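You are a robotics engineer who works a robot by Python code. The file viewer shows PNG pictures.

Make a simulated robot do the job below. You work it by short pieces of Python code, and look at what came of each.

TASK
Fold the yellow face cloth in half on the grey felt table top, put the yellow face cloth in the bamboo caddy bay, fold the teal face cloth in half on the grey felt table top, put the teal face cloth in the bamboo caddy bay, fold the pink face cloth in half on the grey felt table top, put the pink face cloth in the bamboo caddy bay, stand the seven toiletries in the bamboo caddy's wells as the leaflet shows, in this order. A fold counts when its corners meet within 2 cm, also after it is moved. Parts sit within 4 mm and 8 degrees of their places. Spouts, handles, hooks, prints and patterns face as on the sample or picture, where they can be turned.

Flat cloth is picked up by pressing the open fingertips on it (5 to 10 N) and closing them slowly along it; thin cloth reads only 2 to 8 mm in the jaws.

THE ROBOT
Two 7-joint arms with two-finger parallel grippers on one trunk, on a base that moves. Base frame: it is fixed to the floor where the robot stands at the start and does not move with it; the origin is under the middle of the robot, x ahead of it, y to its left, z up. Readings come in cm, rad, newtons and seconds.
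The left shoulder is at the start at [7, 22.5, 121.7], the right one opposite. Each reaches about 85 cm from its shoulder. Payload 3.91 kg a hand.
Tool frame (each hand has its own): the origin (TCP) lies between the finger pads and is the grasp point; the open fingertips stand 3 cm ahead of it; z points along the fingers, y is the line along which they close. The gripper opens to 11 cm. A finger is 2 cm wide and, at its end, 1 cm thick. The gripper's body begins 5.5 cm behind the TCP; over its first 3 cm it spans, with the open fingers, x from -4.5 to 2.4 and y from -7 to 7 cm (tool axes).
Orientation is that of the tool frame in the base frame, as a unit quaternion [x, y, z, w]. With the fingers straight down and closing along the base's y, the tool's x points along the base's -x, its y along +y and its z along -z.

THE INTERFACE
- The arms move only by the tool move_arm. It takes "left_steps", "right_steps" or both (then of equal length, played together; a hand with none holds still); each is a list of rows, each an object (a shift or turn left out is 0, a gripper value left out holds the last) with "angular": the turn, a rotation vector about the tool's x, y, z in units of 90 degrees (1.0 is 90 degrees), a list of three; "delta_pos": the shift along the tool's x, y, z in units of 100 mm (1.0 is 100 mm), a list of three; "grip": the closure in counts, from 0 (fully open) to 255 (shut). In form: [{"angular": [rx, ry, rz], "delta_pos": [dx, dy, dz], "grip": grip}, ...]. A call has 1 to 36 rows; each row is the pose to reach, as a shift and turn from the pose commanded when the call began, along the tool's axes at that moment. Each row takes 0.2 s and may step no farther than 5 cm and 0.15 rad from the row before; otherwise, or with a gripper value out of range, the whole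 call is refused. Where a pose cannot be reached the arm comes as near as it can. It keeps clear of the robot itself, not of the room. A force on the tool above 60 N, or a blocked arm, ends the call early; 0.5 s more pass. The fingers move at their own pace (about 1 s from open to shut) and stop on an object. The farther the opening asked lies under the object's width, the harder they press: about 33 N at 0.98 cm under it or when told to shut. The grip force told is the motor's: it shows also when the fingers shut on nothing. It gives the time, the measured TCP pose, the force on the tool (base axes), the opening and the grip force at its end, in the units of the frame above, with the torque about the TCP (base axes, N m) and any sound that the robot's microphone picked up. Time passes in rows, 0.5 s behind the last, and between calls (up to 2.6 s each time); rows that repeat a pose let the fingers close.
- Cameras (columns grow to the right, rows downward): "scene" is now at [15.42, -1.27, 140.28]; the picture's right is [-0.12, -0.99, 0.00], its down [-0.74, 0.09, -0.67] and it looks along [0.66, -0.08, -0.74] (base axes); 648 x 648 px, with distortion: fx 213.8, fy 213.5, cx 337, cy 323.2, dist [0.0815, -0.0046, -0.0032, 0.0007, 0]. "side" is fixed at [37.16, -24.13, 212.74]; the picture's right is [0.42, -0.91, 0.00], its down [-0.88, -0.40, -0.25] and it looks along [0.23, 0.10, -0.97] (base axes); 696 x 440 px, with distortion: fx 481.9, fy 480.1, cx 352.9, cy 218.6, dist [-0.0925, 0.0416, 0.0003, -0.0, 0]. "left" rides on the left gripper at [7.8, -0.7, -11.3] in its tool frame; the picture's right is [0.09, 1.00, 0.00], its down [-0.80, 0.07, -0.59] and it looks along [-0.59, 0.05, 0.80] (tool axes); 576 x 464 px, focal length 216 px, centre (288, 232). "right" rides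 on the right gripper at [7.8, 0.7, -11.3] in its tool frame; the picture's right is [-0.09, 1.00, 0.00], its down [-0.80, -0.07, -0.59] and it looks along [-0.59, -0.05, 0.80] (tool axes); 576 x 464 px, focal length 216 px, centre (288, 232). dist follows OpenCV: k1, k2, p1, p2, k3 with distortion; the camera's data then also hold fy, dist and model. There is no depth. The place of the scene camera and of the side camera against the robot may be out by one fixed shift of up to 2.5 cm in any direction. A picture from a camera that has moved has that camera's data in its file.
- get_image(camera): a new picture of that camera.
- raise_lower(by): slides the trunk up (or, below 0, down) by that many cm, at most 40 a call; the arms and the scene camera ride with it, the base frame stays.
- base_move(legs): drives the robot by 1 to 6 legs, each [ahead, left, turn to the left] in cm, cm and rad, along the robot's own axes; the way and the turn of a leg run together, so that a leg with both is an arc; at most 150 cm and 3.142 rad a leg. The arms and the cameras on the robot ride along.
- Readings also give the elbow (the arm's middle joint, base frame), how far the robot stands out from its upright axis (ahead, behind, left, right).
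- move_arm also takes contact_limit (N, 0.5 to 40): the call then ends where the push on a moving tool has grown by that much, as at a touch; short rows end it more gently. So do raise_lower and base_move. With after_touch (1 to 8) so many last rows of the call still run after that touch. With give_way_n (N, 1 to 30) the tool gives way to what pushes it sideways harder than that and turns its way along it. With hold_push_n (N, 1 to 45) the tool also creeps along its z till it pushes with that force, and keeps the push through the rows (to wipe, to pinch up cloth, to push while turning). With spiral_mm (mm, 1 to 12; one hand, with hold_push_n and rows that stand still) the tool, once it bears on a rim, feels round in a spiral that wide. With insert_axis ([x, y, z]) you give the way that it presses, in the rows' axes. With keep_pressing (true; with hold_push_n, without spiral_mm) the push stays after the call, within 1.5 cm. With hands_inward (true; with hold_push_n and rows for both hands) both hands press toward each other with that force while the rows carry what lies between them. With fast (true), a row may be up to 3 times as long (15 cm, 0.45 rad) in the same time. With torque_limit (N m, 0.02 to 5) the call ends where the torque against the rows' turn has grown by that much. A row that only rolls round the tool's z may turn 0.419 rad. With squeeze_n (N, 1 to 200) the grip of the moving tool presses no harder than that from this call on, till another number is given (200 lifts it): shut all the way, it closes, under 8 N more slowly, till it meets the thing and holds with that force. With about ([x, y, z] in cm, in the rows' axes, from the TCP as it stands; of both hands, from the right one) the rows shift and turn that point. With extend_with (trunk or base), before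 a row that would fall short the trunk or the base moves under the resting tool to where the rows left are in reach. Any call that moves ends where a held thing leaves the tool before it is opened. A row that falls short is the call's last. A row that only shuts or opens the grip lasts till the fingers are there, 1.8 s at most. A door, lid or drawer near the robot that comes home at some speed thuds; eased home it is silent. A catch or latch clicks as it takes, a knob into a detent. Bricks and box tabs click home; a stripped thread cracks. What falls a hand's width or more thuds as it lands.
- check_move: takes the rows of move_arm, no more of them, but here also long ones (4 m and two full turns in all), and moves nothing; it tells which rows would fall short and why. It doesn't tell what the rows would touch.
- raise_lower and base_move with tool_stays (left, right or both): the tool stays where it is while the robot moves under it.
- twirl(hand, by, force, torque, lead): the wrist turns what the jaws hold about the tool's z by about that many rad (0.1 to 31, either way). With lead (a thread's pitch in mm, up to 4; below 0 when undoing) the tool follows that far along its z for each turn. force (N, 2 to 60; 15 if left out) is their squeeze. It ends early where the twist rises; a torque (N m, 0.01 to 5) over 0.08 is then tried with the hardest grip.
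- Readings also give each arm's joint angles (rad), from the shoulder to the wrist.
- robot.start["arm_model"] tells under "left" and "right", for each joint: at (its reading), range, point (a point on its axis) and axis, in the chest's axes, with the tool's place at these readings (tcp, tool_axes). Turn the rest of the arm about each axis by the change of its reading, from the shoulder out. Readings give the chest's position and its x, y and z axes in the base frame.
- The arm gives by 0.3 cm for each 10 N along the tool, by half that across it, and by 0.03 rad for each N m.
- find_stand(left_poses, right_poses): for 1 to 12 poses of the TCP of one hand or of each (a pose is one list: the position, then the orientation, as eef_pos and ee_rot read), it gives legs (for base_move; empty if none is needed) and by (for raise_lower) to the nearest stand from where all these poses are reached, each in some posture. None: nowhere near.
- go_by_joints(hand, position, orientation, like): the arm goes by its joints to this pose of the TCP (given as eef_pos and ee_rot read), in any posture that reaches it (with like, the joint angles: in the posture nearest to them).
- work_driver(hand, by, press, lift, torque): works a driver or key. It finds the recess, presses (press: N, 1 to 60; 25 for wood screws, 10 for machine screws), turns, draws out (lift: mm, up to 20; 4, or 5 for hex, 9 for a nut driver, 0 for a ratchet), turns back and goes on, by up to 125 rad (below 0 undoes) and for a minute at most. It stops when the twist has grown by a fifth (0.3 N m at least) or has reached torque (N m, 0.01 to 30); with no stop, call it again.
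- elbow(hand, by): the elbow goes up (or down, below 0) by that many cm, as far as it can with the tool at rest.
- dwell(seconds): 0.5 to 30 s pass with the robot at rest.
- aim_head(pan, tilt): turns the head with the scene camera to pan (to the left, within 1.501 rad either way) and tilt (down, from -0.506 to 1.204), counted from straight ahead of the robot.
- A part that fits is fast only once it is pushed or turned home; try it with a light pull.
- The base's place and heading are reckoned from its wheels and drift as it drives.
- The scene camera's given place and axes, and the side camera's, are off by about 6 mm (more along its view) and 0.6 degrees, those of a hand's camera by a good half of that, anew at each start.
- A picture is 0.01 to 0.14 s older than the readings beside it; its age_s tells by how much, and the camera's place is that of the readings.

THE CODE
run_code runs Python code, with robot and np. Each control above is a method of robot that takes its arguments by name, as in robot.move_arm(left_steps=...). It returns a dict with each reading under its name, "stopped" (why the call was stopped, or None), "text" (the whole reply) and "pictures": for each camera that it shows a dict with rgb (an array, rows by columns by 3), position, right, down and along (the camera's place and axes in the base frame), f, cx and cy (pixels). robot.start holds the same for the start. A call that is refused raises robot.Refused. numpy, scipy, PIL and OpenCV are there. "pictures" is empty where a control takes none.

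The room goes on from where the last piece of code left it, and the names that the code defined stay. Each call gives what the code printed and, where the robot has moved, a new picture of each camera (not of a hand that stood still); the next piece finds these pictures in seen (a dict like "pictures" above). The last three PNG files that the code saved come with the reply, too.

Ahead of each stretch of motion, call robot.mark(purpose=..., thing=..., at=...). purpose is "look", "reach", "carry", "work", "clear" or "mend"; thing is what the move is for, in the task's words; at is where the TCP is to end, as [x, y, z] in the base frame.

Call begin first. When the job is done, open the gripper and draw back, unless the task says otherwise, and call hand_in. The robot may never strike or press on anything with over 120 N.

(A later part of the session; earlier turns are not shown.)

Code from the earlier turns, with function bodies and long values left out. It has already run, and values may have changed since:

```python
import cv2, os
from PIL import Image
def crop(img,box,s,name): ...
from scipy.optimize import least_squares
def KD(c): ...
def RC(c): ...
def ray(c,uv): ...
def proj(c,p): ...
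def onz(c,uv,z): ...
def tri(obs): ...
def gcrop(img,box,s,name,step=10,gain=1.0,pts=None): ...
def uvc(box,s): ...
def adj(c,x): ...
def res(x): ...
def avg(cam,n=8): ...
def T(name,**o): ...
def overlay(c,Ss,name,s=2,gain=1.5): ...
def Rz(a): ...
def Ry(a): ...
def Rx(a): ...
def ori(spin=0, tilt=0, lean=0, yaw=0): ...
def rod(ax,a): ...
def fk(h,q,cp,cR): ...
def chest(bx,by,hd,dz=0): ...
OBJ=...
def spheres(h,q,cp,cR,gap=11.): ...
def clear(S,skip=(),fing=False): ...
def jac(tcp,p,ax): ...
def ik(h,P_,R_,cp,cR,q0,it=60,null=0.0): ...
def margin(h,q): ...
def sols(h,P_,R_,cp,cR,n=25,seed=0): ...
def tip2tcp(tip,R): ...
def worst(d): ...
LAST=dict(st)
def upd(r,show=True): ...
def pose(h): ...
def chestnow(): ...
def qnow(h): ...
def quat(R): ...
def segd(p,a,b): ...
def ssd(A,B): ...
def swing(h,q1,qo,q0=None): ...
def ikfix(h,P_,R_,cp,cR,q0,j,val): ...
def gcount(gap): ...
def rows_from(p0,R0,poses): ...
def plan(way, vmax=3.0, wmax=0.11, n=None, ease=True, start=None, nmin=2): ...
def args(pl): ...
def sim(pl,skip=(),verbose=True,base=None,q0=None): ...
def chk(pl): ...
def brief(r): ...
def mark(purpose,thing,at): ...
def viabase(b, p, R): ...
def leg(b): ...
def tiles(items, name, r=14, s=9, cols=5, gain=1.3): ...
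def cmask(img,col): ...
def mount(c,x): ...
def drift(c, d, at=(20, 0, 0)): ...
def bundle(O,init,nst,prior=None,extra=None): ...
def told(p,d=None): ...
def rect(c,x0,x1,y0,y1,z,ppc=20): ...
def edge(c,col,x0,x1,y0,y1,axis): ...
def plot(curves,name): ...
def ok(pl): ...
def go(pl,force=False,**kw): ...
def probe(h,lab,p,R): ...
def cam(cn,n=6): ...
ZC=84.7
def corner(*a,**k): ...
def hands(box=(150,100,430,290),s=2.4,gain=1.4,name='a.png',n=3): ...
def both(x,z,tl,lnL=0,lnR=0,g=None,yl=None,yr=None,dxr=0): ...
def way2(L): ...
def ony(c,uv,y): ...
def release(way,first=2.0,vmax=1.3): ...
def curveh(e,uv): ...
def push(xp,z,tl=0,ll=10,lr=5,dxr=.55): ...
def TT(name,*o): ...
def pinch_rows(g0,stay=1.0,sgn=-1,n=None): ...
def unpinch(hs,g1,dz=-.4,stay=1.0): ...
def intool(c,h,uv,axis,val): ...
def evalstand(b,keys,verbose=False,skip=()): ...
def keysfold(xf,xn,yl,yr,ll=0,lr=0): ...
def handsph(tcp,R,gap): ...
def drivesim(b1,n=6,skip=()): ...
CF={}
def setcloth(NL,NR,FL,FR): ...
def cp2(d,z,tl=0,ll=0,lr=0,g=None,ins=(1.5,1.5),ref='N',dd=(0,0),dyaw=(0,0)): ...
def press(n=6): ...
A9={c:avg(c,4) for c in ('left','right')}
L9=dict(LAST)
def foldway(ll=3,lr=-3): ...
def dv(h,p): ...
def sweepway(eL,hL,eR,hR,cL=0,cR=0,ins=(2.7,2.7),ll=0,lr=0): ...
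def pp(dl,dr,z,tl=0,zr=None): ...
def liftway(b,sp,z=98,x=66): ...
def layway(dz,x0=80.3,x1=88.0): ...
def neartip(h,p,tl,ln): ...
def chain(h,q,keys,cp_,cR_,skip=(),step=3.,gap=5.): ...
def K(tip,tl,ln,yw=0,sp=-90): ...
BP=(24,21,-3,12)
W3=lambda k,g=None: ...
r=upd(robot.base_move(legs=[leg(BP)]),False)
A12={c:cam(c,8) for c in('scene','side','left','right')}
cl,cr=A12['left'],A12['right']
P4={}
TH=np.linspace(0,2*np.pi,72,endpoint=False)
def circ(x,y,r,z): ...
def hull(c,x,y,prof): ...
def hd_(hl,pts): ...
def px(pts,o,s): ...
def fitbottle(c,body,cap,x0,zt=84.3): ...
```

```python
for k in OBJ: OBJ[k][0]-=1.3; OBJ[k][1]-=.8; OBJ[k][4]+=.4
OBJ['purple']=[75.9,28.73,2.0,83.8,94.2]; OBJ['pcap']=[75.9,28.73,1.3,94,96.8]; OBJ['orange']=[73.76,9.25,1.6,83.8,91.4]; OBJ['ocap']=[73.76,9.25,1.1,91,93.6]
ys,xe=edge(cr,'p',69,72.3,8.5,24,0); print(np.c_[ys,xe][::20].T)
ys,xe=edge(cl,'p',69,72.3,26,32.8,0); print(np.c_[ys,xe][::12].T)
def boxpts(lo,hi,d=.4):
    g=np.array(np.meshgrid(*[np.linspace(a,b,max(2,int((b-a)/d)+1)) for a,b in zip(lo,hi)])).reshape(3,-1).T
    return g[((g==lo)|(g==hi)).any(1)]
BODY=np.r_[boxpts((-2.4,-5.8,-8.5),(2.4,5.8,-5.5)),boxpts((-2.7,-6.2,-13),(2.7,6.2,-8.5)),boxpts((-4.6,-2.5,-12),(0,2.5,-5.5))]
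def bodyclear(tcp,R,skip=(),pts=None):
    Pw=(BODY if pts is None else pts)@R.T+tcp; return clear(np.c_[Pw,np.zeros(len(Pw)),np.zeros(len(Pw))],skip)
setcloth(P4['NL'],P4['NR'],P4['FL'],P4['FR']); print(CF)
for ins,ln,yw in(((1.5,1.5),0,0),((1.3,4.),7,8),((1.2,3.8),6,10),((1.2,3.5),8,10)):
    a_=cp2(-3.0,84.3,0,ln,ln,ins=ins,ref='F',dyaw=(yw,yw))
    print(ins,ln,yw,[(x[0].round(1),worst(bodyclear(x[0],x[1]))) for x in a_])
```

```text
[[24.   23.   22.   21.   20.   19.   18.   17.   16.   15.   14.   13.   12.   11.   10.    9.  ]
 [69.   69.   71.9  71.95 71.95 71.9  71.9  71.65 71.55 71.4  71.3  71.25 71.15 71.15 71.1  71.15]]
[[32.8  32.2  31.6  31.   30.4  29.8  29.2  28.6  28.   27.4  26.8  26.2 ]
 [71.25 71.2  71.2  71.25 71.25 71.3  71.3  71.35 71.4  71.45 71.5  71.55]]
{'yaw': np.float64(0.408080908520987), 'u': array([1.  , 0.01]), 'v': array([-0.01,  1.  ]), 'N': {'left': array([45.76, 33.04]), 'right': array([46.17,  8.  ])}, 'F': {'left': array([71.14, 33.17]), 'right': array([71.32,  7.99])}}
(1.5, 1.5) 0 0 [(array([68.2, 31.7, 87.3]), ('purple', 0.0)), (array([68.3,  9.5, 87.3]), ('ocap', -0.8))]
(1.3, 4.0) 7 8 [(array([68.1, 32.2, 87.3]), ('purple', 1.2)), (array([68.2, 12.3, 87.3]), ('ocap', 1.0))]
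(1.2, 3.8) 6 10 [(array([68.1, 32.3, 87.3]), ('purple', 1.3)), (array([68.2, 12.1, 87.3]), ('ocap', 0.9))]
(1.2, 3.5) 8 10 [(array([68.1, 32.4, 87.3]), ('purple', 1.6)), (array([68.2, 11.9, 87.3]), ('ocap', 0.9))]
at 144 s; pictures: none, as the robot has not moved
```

```python
IP=(1.3,4.0)
way=way2([cp2(-4.0,87.6,5,7,7,ins=IP,ref='F',dyaw=(7,7)),cp2(-3.0,85.0,0,7,7,ins=IP,ref='F',dyaw=(8,8),g=5.55)])
pl=plan(way,vmax=1.8); sim(pl)
mn=min(min(bodyclear(p,R).values()) for h in pl for p,R,_ in pl[h][2]); print(mn)
if mn>.8:
    mark('reach','pink face cloth',way['left'][-1][0])
    r=go(pl)
    if r and not r['stopped']: press(7)
hands()
```

```text
left 7 rows; ik err 0.0 margin 0.28 q [-0.08 -0.12 -0.06  1.78 -0.08 -1.68 -1.22] [('purple', 1.5), ('pcap', 2.2), ('f:purple', 2.9), ('f:pcap', 3.9)]
right 7 rows; ik err 0.0 margin 0.26 q [ 0.18  0.05 -0.61  1.58  0.16 -1.74  1.79] [('ocap', 1.2), ('f:orange', 1.3), ('f:ocap', 2.2), ('orange', 2.5)]
arms apart 3.8
1.0527688590328983
t 146.6 stopped: None
  left tcp [68.1  32.17 87.99] tip [68.16 31.81 85.01] F [ 0.4  1.  -0.9] gap 5.56 gf 0.1 q [-0.07 -0.17  0.04  1.78 -0.41 -1.68 -0.99] elb [32.1, 37.8, 103.9]
  right tcp [68.36 12.35 87.96] tip [68.42 11.99 84.98] F [0.  1.5 0.7] gap 5.62 gf 0.2 q [ 0.19  0.05 -0.63  1.57  0.22 -1.74  1.75] elb [36.5, -3.0, 104.3]
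  > left joints allow a turn about the tool's z of: [0.0, -0.873]
  > right joints allow a turn about the tool's z of: [2.094, -1.745]
t 148.6 stopped: None
  left tcp [68.11 32.09 87.36] tip [68.17 31.73 84.38] F [-1.3  1.9  7.5] gap 5.59 gf 0.5 q [-0.07 -0.16  0.03  1.75 -0.41 -1.67 -0.99] elb [32.3, 38.0, 103.9]
  right tcp [68.38 12.25 87.28] tip [68.44 11.9  84.3 ] F [1.7 0.5 5.8] gap 5.54 gf 0.0 q [ 0.18  0.05 -0.62  1.55  0.22 -1.72  1.74] elb [36.4, -2.8, 104.3]
  > left joints allow a turn about the tool's z of: [0.175, -0.873]
  > right joints allow a turn about the tool's z of: [2.094, -1.745]
at 149 s; pictures: scene, right, left, side, a.png
```

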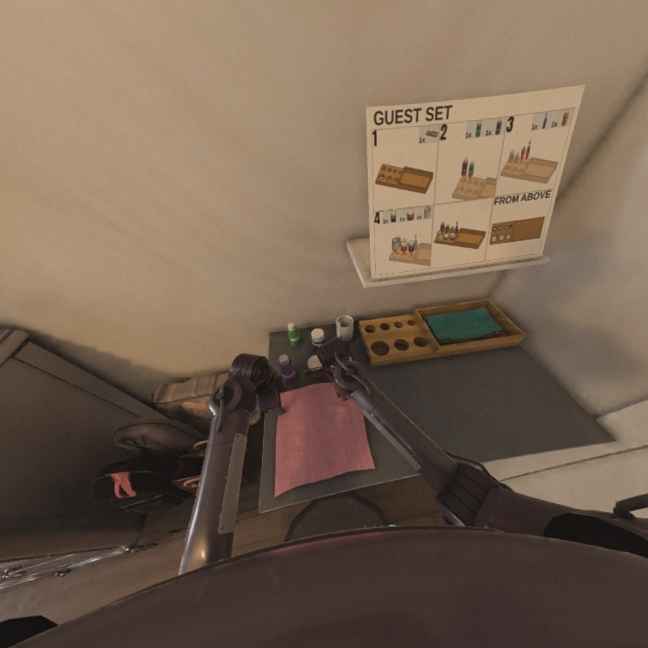

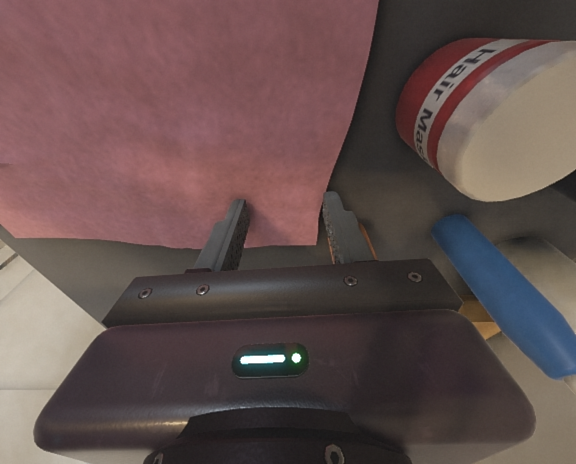

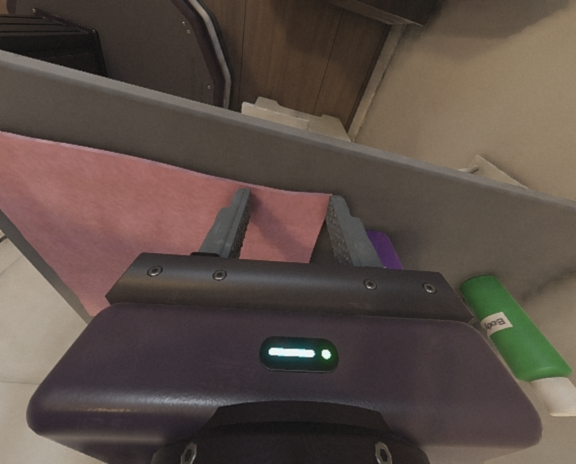

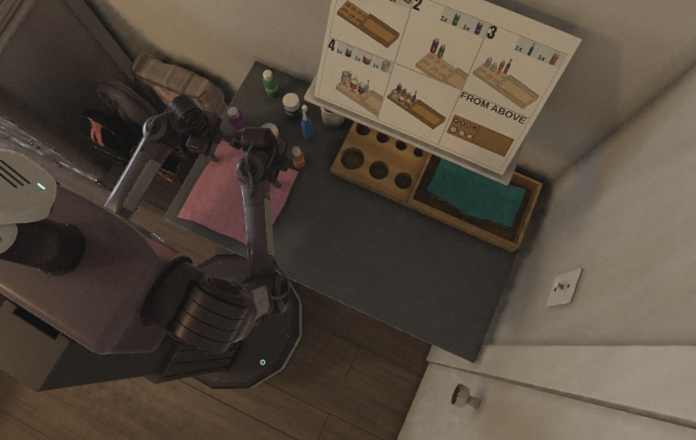

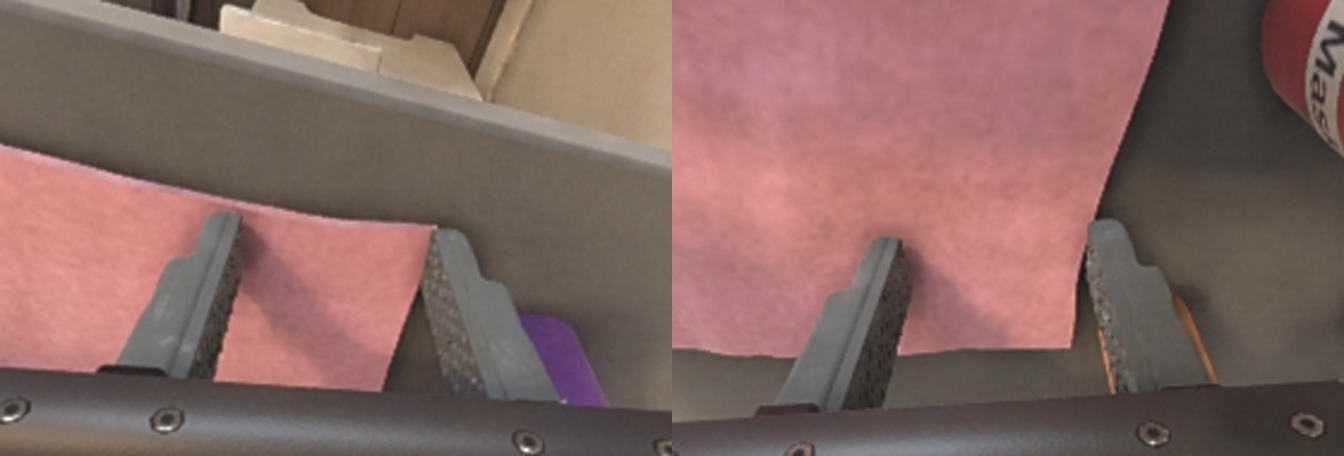

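```python
A13={c:cam(c,8) for c in('left','right')}; L13=dict(LAST)
box=(200,150,380,270); ims=[]
for A in(A9,A13):
    ims.append(np.hstack([np.clip(cv2.resize(A[c]['rgb'][box[1]:box[3],box[0]:box[2]],None,fx=3.6,fy=3.6,interpolation=cv2.INTER_CUBIC)*1.5,0,255).astype(np.uint8) for c in('left','right')]))
Image.fromarray(np.vstack(ims)).save('a.png'); print(L9['left_finger_gap'],L9['left_contact_force'])
```

```text
5.49 [0.9, 0.4, 7.8]
at 149 s; pictures: a.png
```

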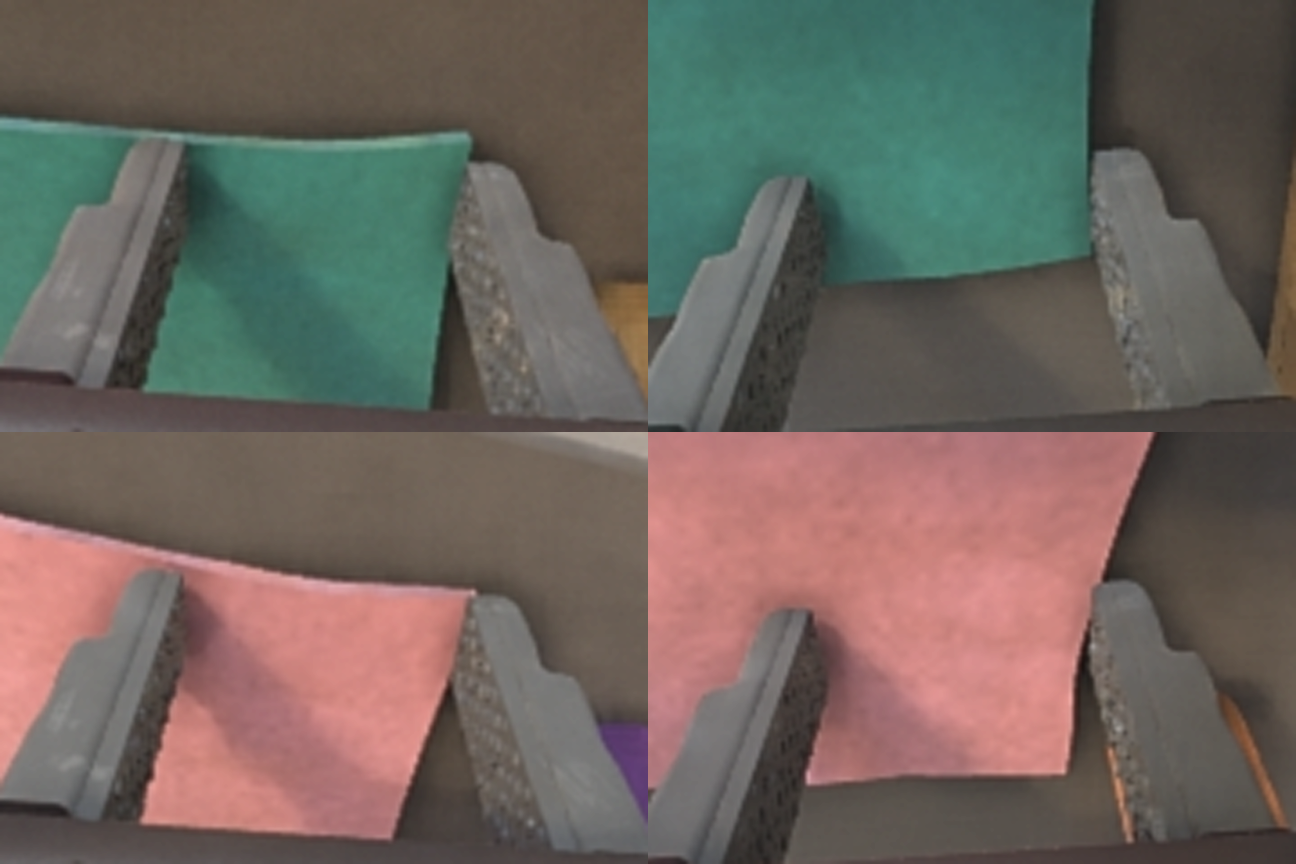

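```python
mark('work','pink face cloth',pose('left')[0])
rows=[dict(grip=gcount(g_)) for g_ in np.linspace(5.1,1.4,8)]+[dict(grip=255)]*2
r=upd(robot.move_arm(left_steps=rows,right_steps=rows,hold_push_n=7),False); brief(r)
A14={c:cam(c,6) for c in('left','right','scene','side')}
hands(box=(0,60,430,290),s=1.6)
```

```text
t 157.4 stopped: None
  left tcp [68.1  32.05 87.36] tip [68.15 31.68 84.38] F [-2.  -0.5  6.8] gap 0.7 gf 3.3 q [-0.06 -0.16  0.03  1.75 -0.41 -1.67 -0.99] elb [32.4, 38.0, 103.9]
  right tcp [68.28 12.22 87.28] tip [68.33 11.86 84.3 ] F [-3.3  2.6  7.5] gap 0.75 gf 6.1 q [ 0.18  0.05 -0.63  1.55  0.22 -1.72  1.74] elb [36.5, -2.8, 104.3]
  > left joints allow a turn about the tool's z of: [0.175, -5.236]
  > right joints allow a turn about the tool's z of: [2.094, -1.745]
at 157 s; pictures: scene, right, left, side, a.png
```

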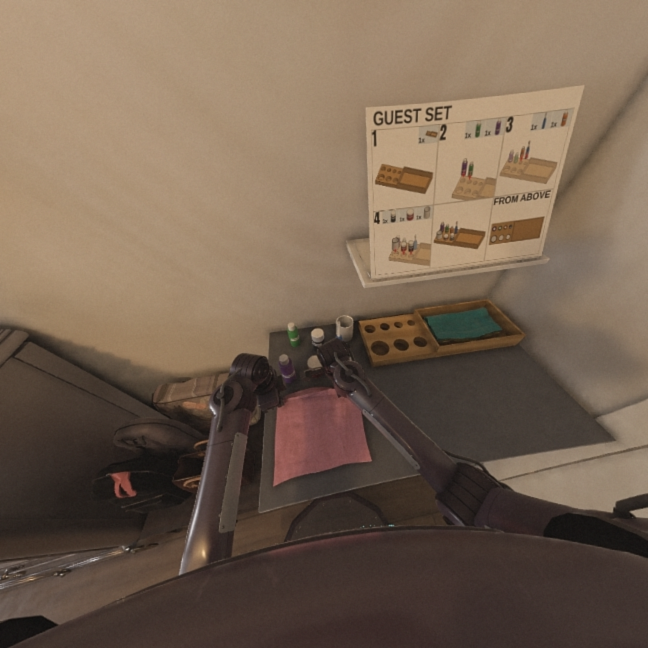

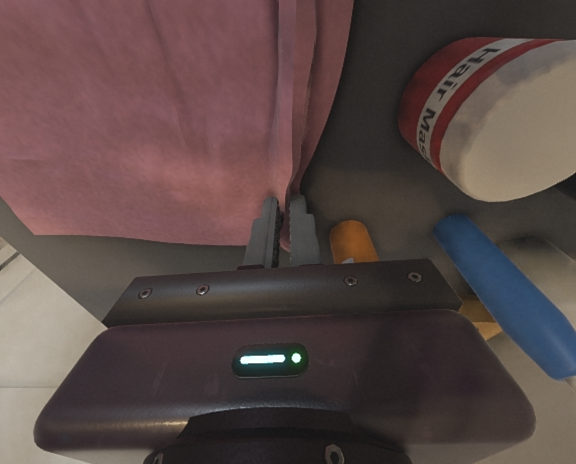

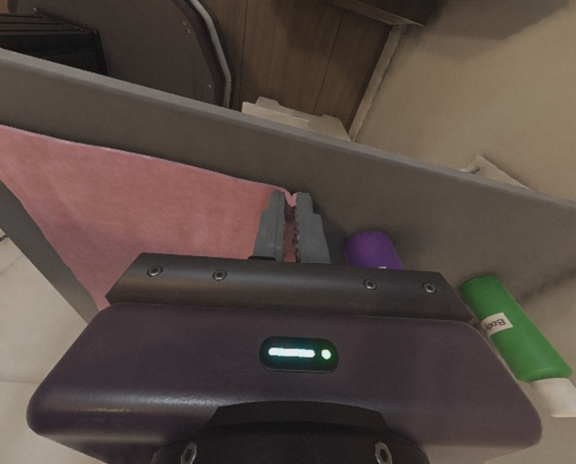

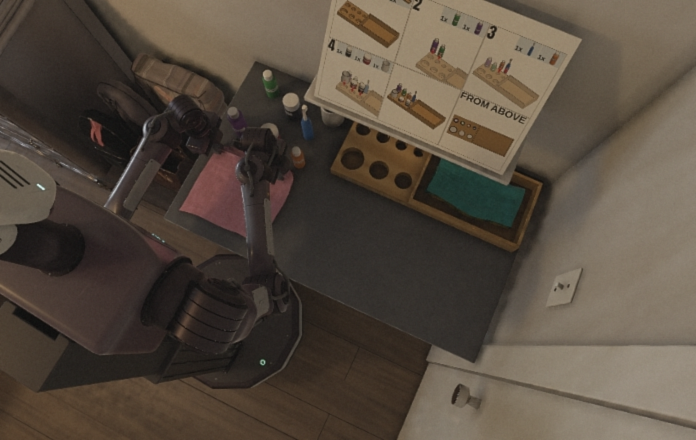

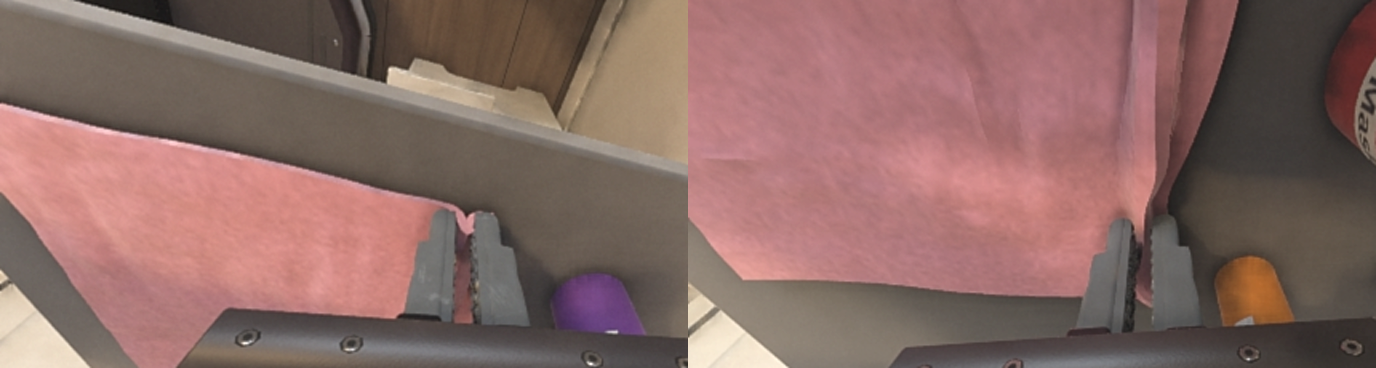

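```python
u=corner(A14['right']['rgb'],(35,235),'p'); NR2=onz(A14['right'],u,ZC); print(u,NR2,NR2-P4['NR'])
for cn,a_,b_ in(('scene',(275,495),(274,485)),('scene',(376,470),(371,461)),('side',(177,217),(181,210))):
    u0=corner(A12[cn]['rgb'],a_,'p'); u1=corner(A14[cn]['rgb'],b_,'p'); print(cn,u0,u1,onz(A12[cn],u0,ZC),onz(A14[cn],u1,ZC)-onz(A12[cn],u0,ZC))
ims=[np.clip(cv2.resize(A['scene']['rgb'][370:510,255:395],None,fx=4.5,fy=4.5,interpolation=cv2.INTER_CUBIC)*1.5,0,255).astype(np.uint8) for A in(A12,A14)]
Image.fromarray(np.hstack(ims)).save('a.png')
xs,ye=edge(A14['left'],'p',53,66,32,34.5,1); print(np.c_[xs,ye][::26].T)
xs,ye=edge(A14['right'],'p',49,65,6.5,10,1); print(np.c_[xs,ye][::32].T)
```

```text
[ 33.8  234.42] [48.24  8.27 84.7 ] [2.07 0.27 0.  ]
scene [273.35 497.36] [272.47 486.57] [45.85 33.07 84.7 ] [1.93 0.24 0.  ]
scene [375.15 470.62] [371.83 460.8 ] [46.05  8.06 84.7 ] [2.01 0.15 0.  ]
side [175.75 216.56] [178.35 209.72] [46.4  33.85 84.7 ] [2.01 0.31 0.  ]
[[66.   64.7  63.4  62.1  60.8  59.5  58.2  56.9  55.6  54.3 ]
 [32.95 32.95 33.   33.05 33.15 33.1  33.15 33.1  33.1  33.  ]]
[[65.   63.4  61.8  60.2  58.6  57.   55.4  53.8  52.2  50.6 ]
 [ 7.8   7.75  7.75  7.75  7.85  8.05  8.3   8.35  8.4   8.35]]
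at 157 s; pictures: a.png
```

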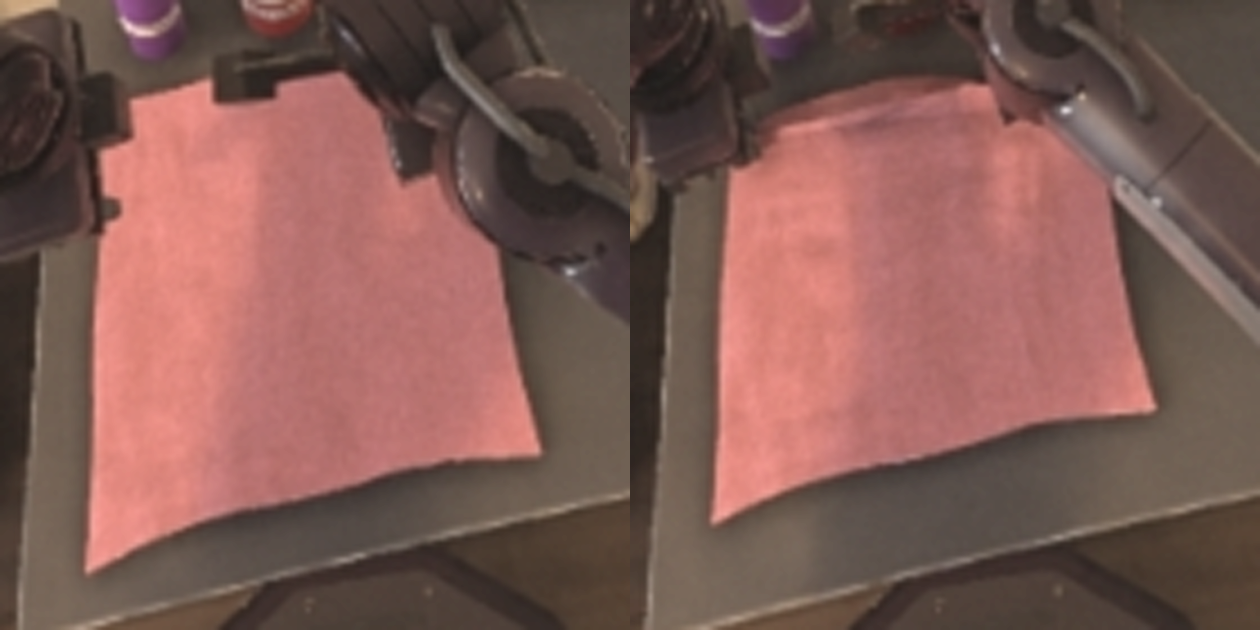

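```python
CF['N']={'left':np.array([47.75,33.3]),'right':np.array([48.22,8.22])}
IP=(1.35,3.95)
def fw(d,z,tl,yw,ins=IP,g=None,ln=7): return cp2(d,z,tl,ln,ln,ins=ins,dyaw=(yw,yw),g=g)
way=way2([fw(19.5,87,3,7,(1.6,3.7)),fw(17.6,90,9,5,(1.55,3.75)),fw(14.3,91.3,15,3,(1.5,3.8)),fw(10.3,90.7,19,1),fw(6.9,88.6,22,0),fw(4.9,86.3,23,0)])
pl=plan(way,vmax=1.4); sim(pl); print(ok(pl))
print(min(min(bodyclear(p,R).values()) for h in pl for p,R,_ in pl[h][2]))
```

```text
left 18 rows; ik err 0.0 margin 0.15 q [-0.46  0.81 -0.79  2.31  0.4  -1.11 -0.78] [('purple', 1.5), ('pcap', 2.2), ('f:purple', 4.8), ('f:pcap', 5.7)]
right 18 rows; ik err 0.0 margin 0.24 q [ 0.44  0.67 -1.65  2.14  0.51 -1.55  2.58] [('ocap', 1.1), ('orange', 2.3), ('f:orange', 2.9), ('f:ocap', 3.5)]
arms apart 3.5
(True, 'every row is in reach')
0.9727782776116216
at 157 s; pictures: scene, side
```

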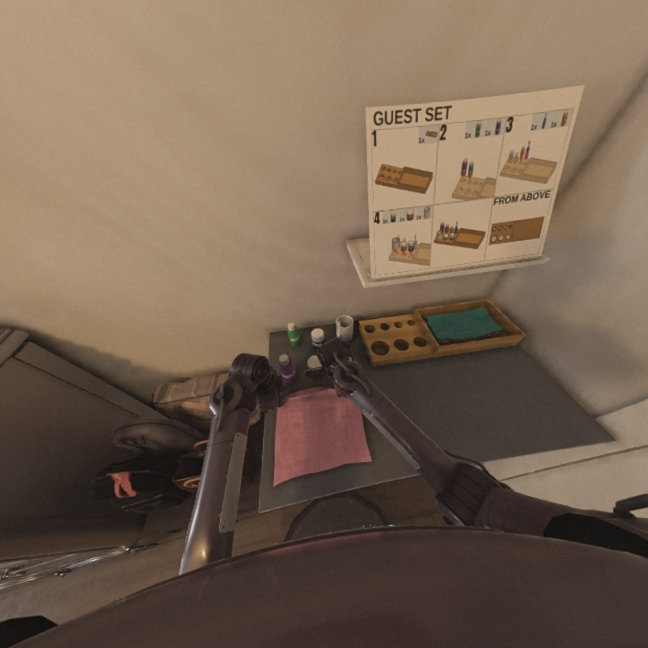

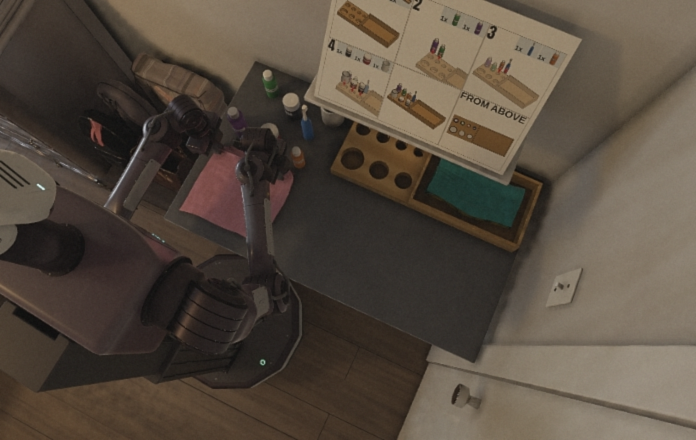

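```python
mark('work','pink face cloth',way['left'][-1][0])
r=go(pl)
A15={c:cam(c,6) for c in('left','right','scene','side')}
hands(box=(100,60,480,290),s=1.8)
for cn,uv in(('left',CF['N']['left']),('right',CF['N']['right'])):
    u0=proj(A15[cn],[*uv,ZC]); u=corner(A15[cn]['rgb'],u0,'p'); print(cn,u0,u,None if u is None else onz(A15[cn],u,ZC))
```

```text
t 161.8 stopped: None
  left tcp [51.51 32.3  88.62] tip [52.69 31.98 85.88] F [-1.9 -0.5 -0.8] gap 0.39 gf 33.1 q [-0.22  0.96 -1.02  2.3   0.33 -1.12 -0.5 ] elb [31.1, 66.5, 115.1]
  right tcp [51.94 12.52 88.77] tip [53.12 12.19 86.03] F [0.4 1.8 0.2] gap 0.7 gf 4.0 q [ 0.43  0.69 -1.62  2.14  0.34 -1.54  2.73] elb [38.3, -20.3, 111.3]
  > left joints allow a turn about the tool's z of: [4.538, -2.967]
  > right joints allow a turn about the tool's z of: [1.047, -6.283]
left [216.47 184.15] [216.94 181.26] [47.8  33.51 84.7 ]
right [227.23 250.75] [226.62 251.1 ] [48.16  8.2  84.7 ]
at 162 s; pictures: scene, right, left, side, a.png
```

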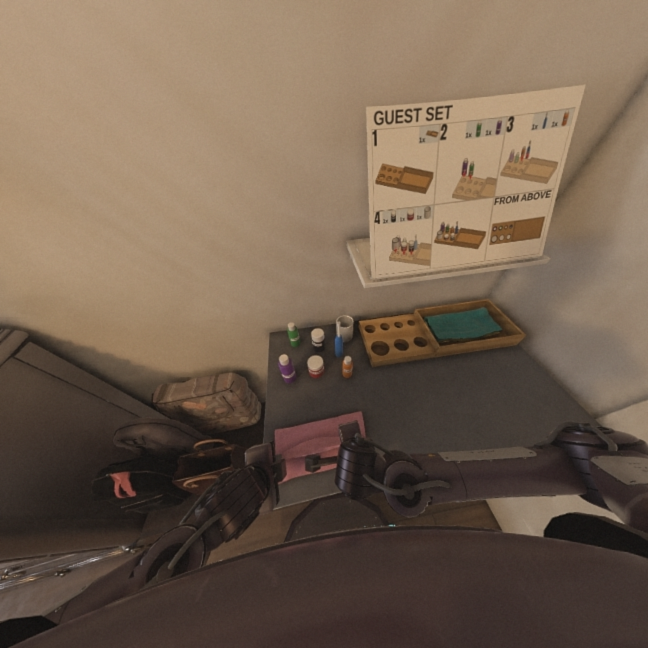

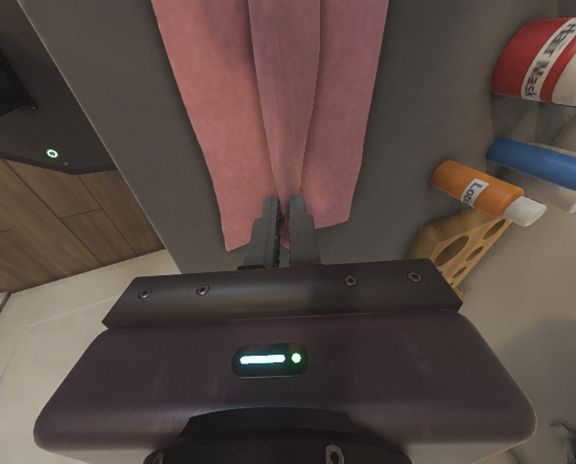

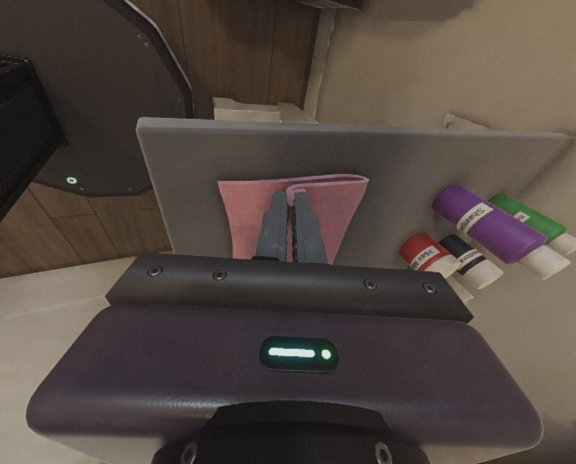

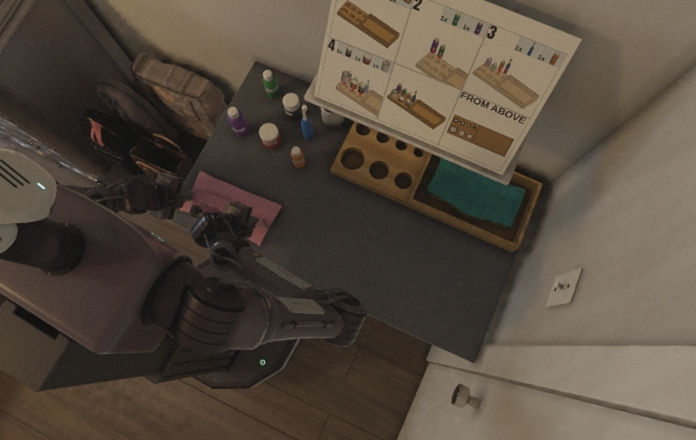

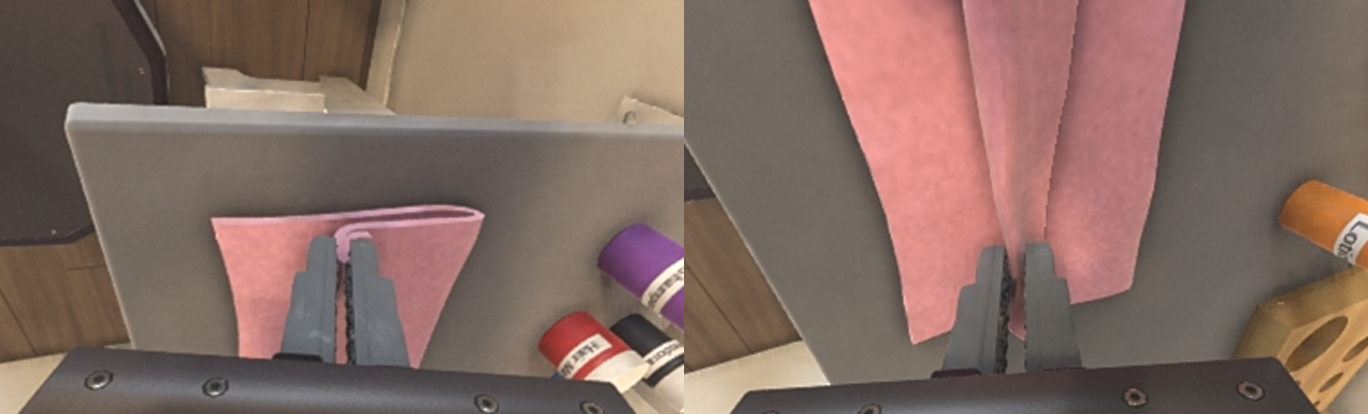

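```python
for cn,uv in(('left',(369.5,178.5)),('right',(349,221))): print(cn,onz(A15[cn],uv,85.0))
way=way2([fw(4.7,87.7,18,0,g=3.6),fw(4.2,89.4,4,0,g=5.33,ln=3)])
pl=release(way); sim(pl)
mark('clear','pink face cloth',way['left'][-1][0])
r=go(pl)
A16={c:cam(c,8) for c in('left','right','scene','side')}
gcrop(A16['left']['rgb'],(190,140,400,270),5,'a.png',10,1.5)
gcrop(A16['right']['rgb'],(170,60,400,270),4.5,'b.png',10,1.5)
```

```text
left [60.72 32.9  85.  ]
right [60.7   7.15 85.  ]
left 7 rows; ik err 0.0 margin 0.15 q [-0.61 -0.03 -0.13  2.32 -0.65 -1.67 -0.75] [('table', 7.0), ('purple', 17.5), ('pcap', 17.7), ('f:purple', 18.2)]
right 7 rows; ik err 0.0 margin 0.2 q [-0.04  0.45 -0.98  2.17  0.56 -1.81  1.98] [('table', 7.1), ('ocap', 16.1), ('f:orange', 16.2), ('orange', 16.5)]
arms apart 3.4
t 164.6 stopped: None
  left tcp [51.75 32.11 92.4 ] tip [51.95 31.96 89.41] F [ 0.4  0.8 -1.4] gap 5.41 gf 0.1 q [-0.61 -0.04 -0.12  2.32 -0.67 -1.67 -0.75] elb [17.1, 42.5, 107.7]
  right tcp [52.23 12.32 92.36] tip [52.43 12.16 89.37] F [ 0.   1.4 -0.8] gap 5.38 gf 0.1 q [-0.07  0.43 -0.93  2.17  0.45 -1.8   2.04] elb [27.8, -12.9, 105.5]
  > left joints allow a turn about the tool's z of: [0.698, -4.538]
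  > right joints allow a turn about the tool's z of: [1.222, -1.745]
at 165 s; pictures: scene, right, left, side, a.png, b.png
```

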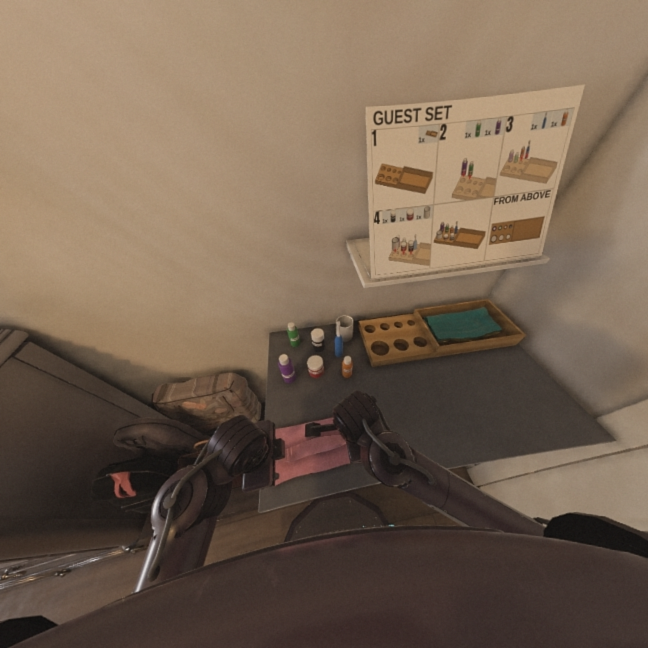

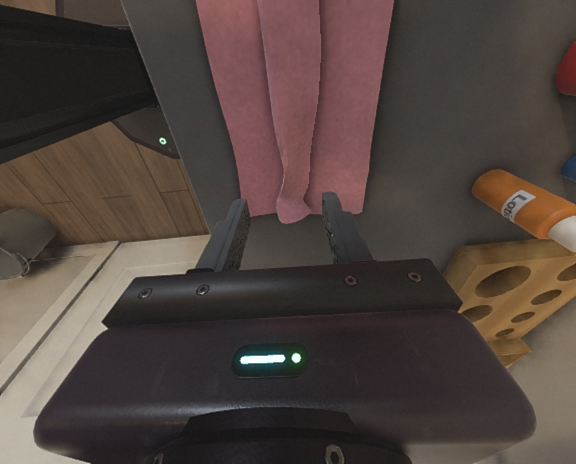

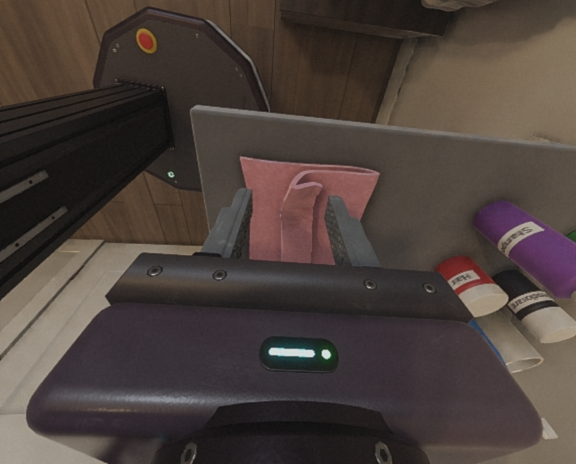

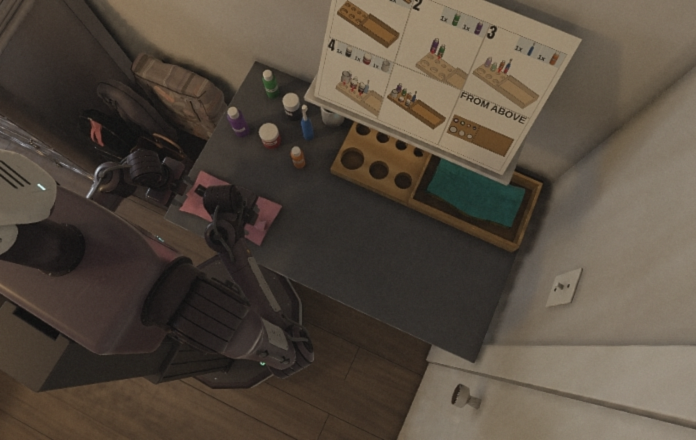

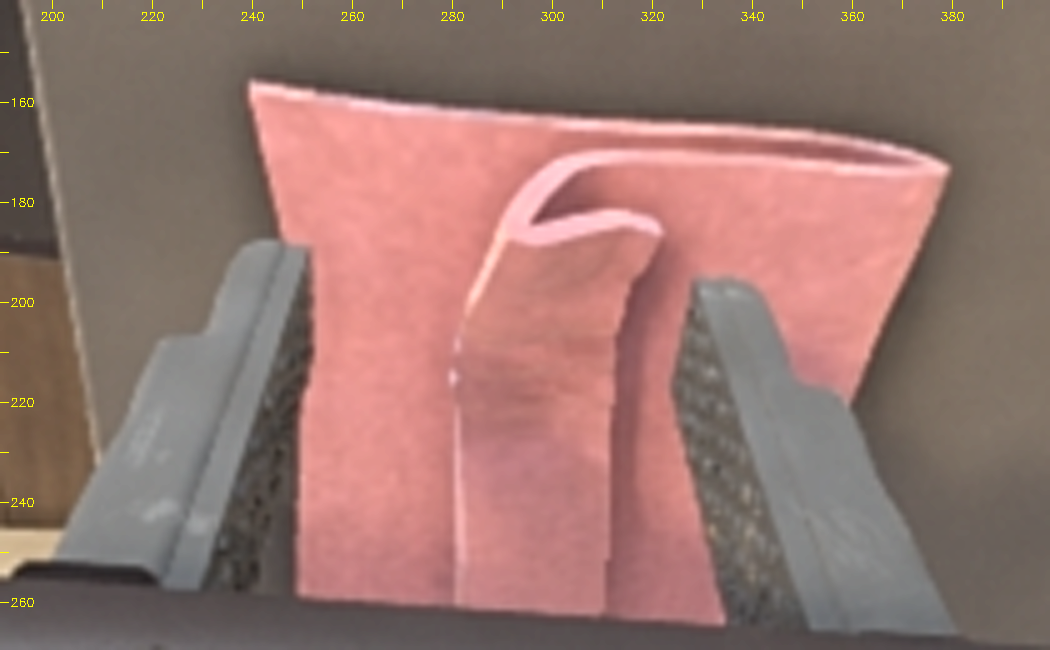

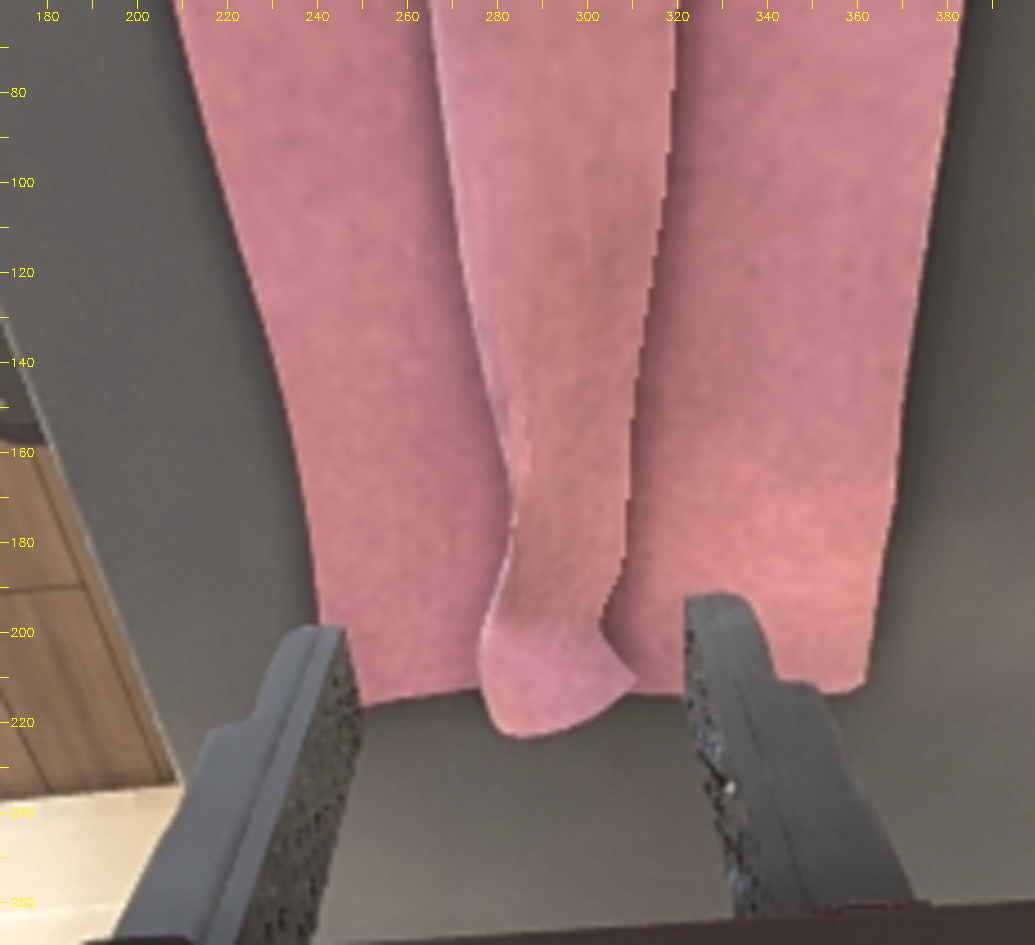

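```python
cl,cr=A16['left'],A16['right']
for y in(32.7,33.0,33.3):
    print(y,'corner',ony(cl,(321,185.5),y),'hinge',ony(cl,(293,186),y),'bend',ony(cl,(310,171),y),'crease',ony(cl,(378.5,173),y),'near',ony(cl,(240,157),y))
for z in(85.5,86,86.5,87):
    print(z,'L edge',[onz(cl,p,z)[:2] for p in((313,205),(311.5,230),(310.5,258))],'R edge',[onz(cr,p,z)[:2] for p in((310,210),(303.5,198),(309,175),(314,125),(319,70),(321,5))])
for z in(85.5,86.5,87.3):
    print(z,'L hinge',[onz(cl,p,z)[:2] for p in((282,205),(280.5,230),(281,258))],'R hinge',[onz(cr,p,z)[:2] for p in((282,222),(276,205),(283.5,172),(273,125),(266,70))])
print(onz(cr,(250,216.5),ZC),onz(cr,(362,211),85.0),onz(cr,(369,160),85),onz(cr,(382,70),85))
gcrop(A16['scene']['rgb'],(260,410,380,495),8,'a.png',10,1.5)
gcrop(A16['side']['rgb'],(170,160,290,250),8,'b.png',10,1.8)
gcrop(cr['rgb'],(170,0,420,120),4,'c.png',10,1.5)
```

```text
32.7 corner [54.6  32.7  87.79] hinge [52.31 32.7  88.17] bend [54.08 32.7  85.1 ] crease [60.81 32.7  84.42] near [47.68 32.7  83.03]
33.0 corner [54.44 33.   88.39] hinge [52.23 33.   88.76] bend [53.93 33.   85.8 ] crease [60.41 33.   85.15] near [47.78 33.   83.82]
33.3 corner [54.27 33.3  88.99] hinge [52.15 33.3  89.34] bend [53.78 33.3  86.5 ] crease [60.   33.3  85.88] near [47.88 33.3  84.6 ]
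85.5 L edge [array([54.87, 29.42]), array([55.25, 26.28]), array([55.86, 21.97])] R edge [array([55.01,  8.95]), array([54.4 , 10.38]), array([54.96, 12.65]), array([55.39, 16.68]), array([55.72, 20.02]), array([55.79, 23.03])]
86 L edge [array([54.74, 29.73]), array([55.11, 26.68]), array([55.71, 22.49])] R edge [array([54.94,  9.28]), array([54.35, 10.68]), array([54.89, 12.88]), array([55.31, 16.8 ]), array([55.63, 20.05]), array([55.69, 22.97])]
86.5 L edge [array([54.61, 30.04]), array([54.97, 27.08]), array([55.55, 23.01])] R edge [array([54.86,  9.62]), array([54.29, 10.98]), array([54.81, 13.12]), array([55.22, 16.92]), array([55.53, 20.07]), array([55.6 , 22.91])]
87 L edge [array([54.48, 30.35]), array([54.83, 27.48]), array([55.39, 23.53])] R edge [array([54.79,  9.96]), array([54.24, 11.28]), array([54.74, 13.35]), array([55.14, 17.04]), array([55.44, 20.1 ]), array([55.5 , 22.86])]
85.5 L hinge [array([51.83, 29.23]), array([51.92, 26.11]), array([52.31, 21.83])] R hinge [array([52.12,  7.83]), array([51.73,  9.92]), array([52.74, 13.16]), array([52.28, 16.96]), array([52.21, 20.29])]
86.5 L hinge [array([51.74, 29.86]), array([51.83, 26.91]), array([52.2 , 22.88])] R hinge [array([52.14,  8.57]), array([51.77, 10.54]), array([52.72, 13.6 ]), array([52.28, 17.18]), array([52.22, 20.33])]
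87.3 L hinge [array([51.67, 30.37]), array([51.76, 27.56]), array([52.11, 23.72])] R hinge [array([52.15,  9.16]), array([51.8 , 11.04]), array([52.71, 13.95]), array([52.29, 17.36]), array([52.23, 20.36])]
[48.88  8.37 84.7 ] [60.54  7.81 85.  ] [60.38 13.26 85.  ] [60.24 19.66 85.  ]
at 165 s; pictures: a.png, b.png, c.png
```

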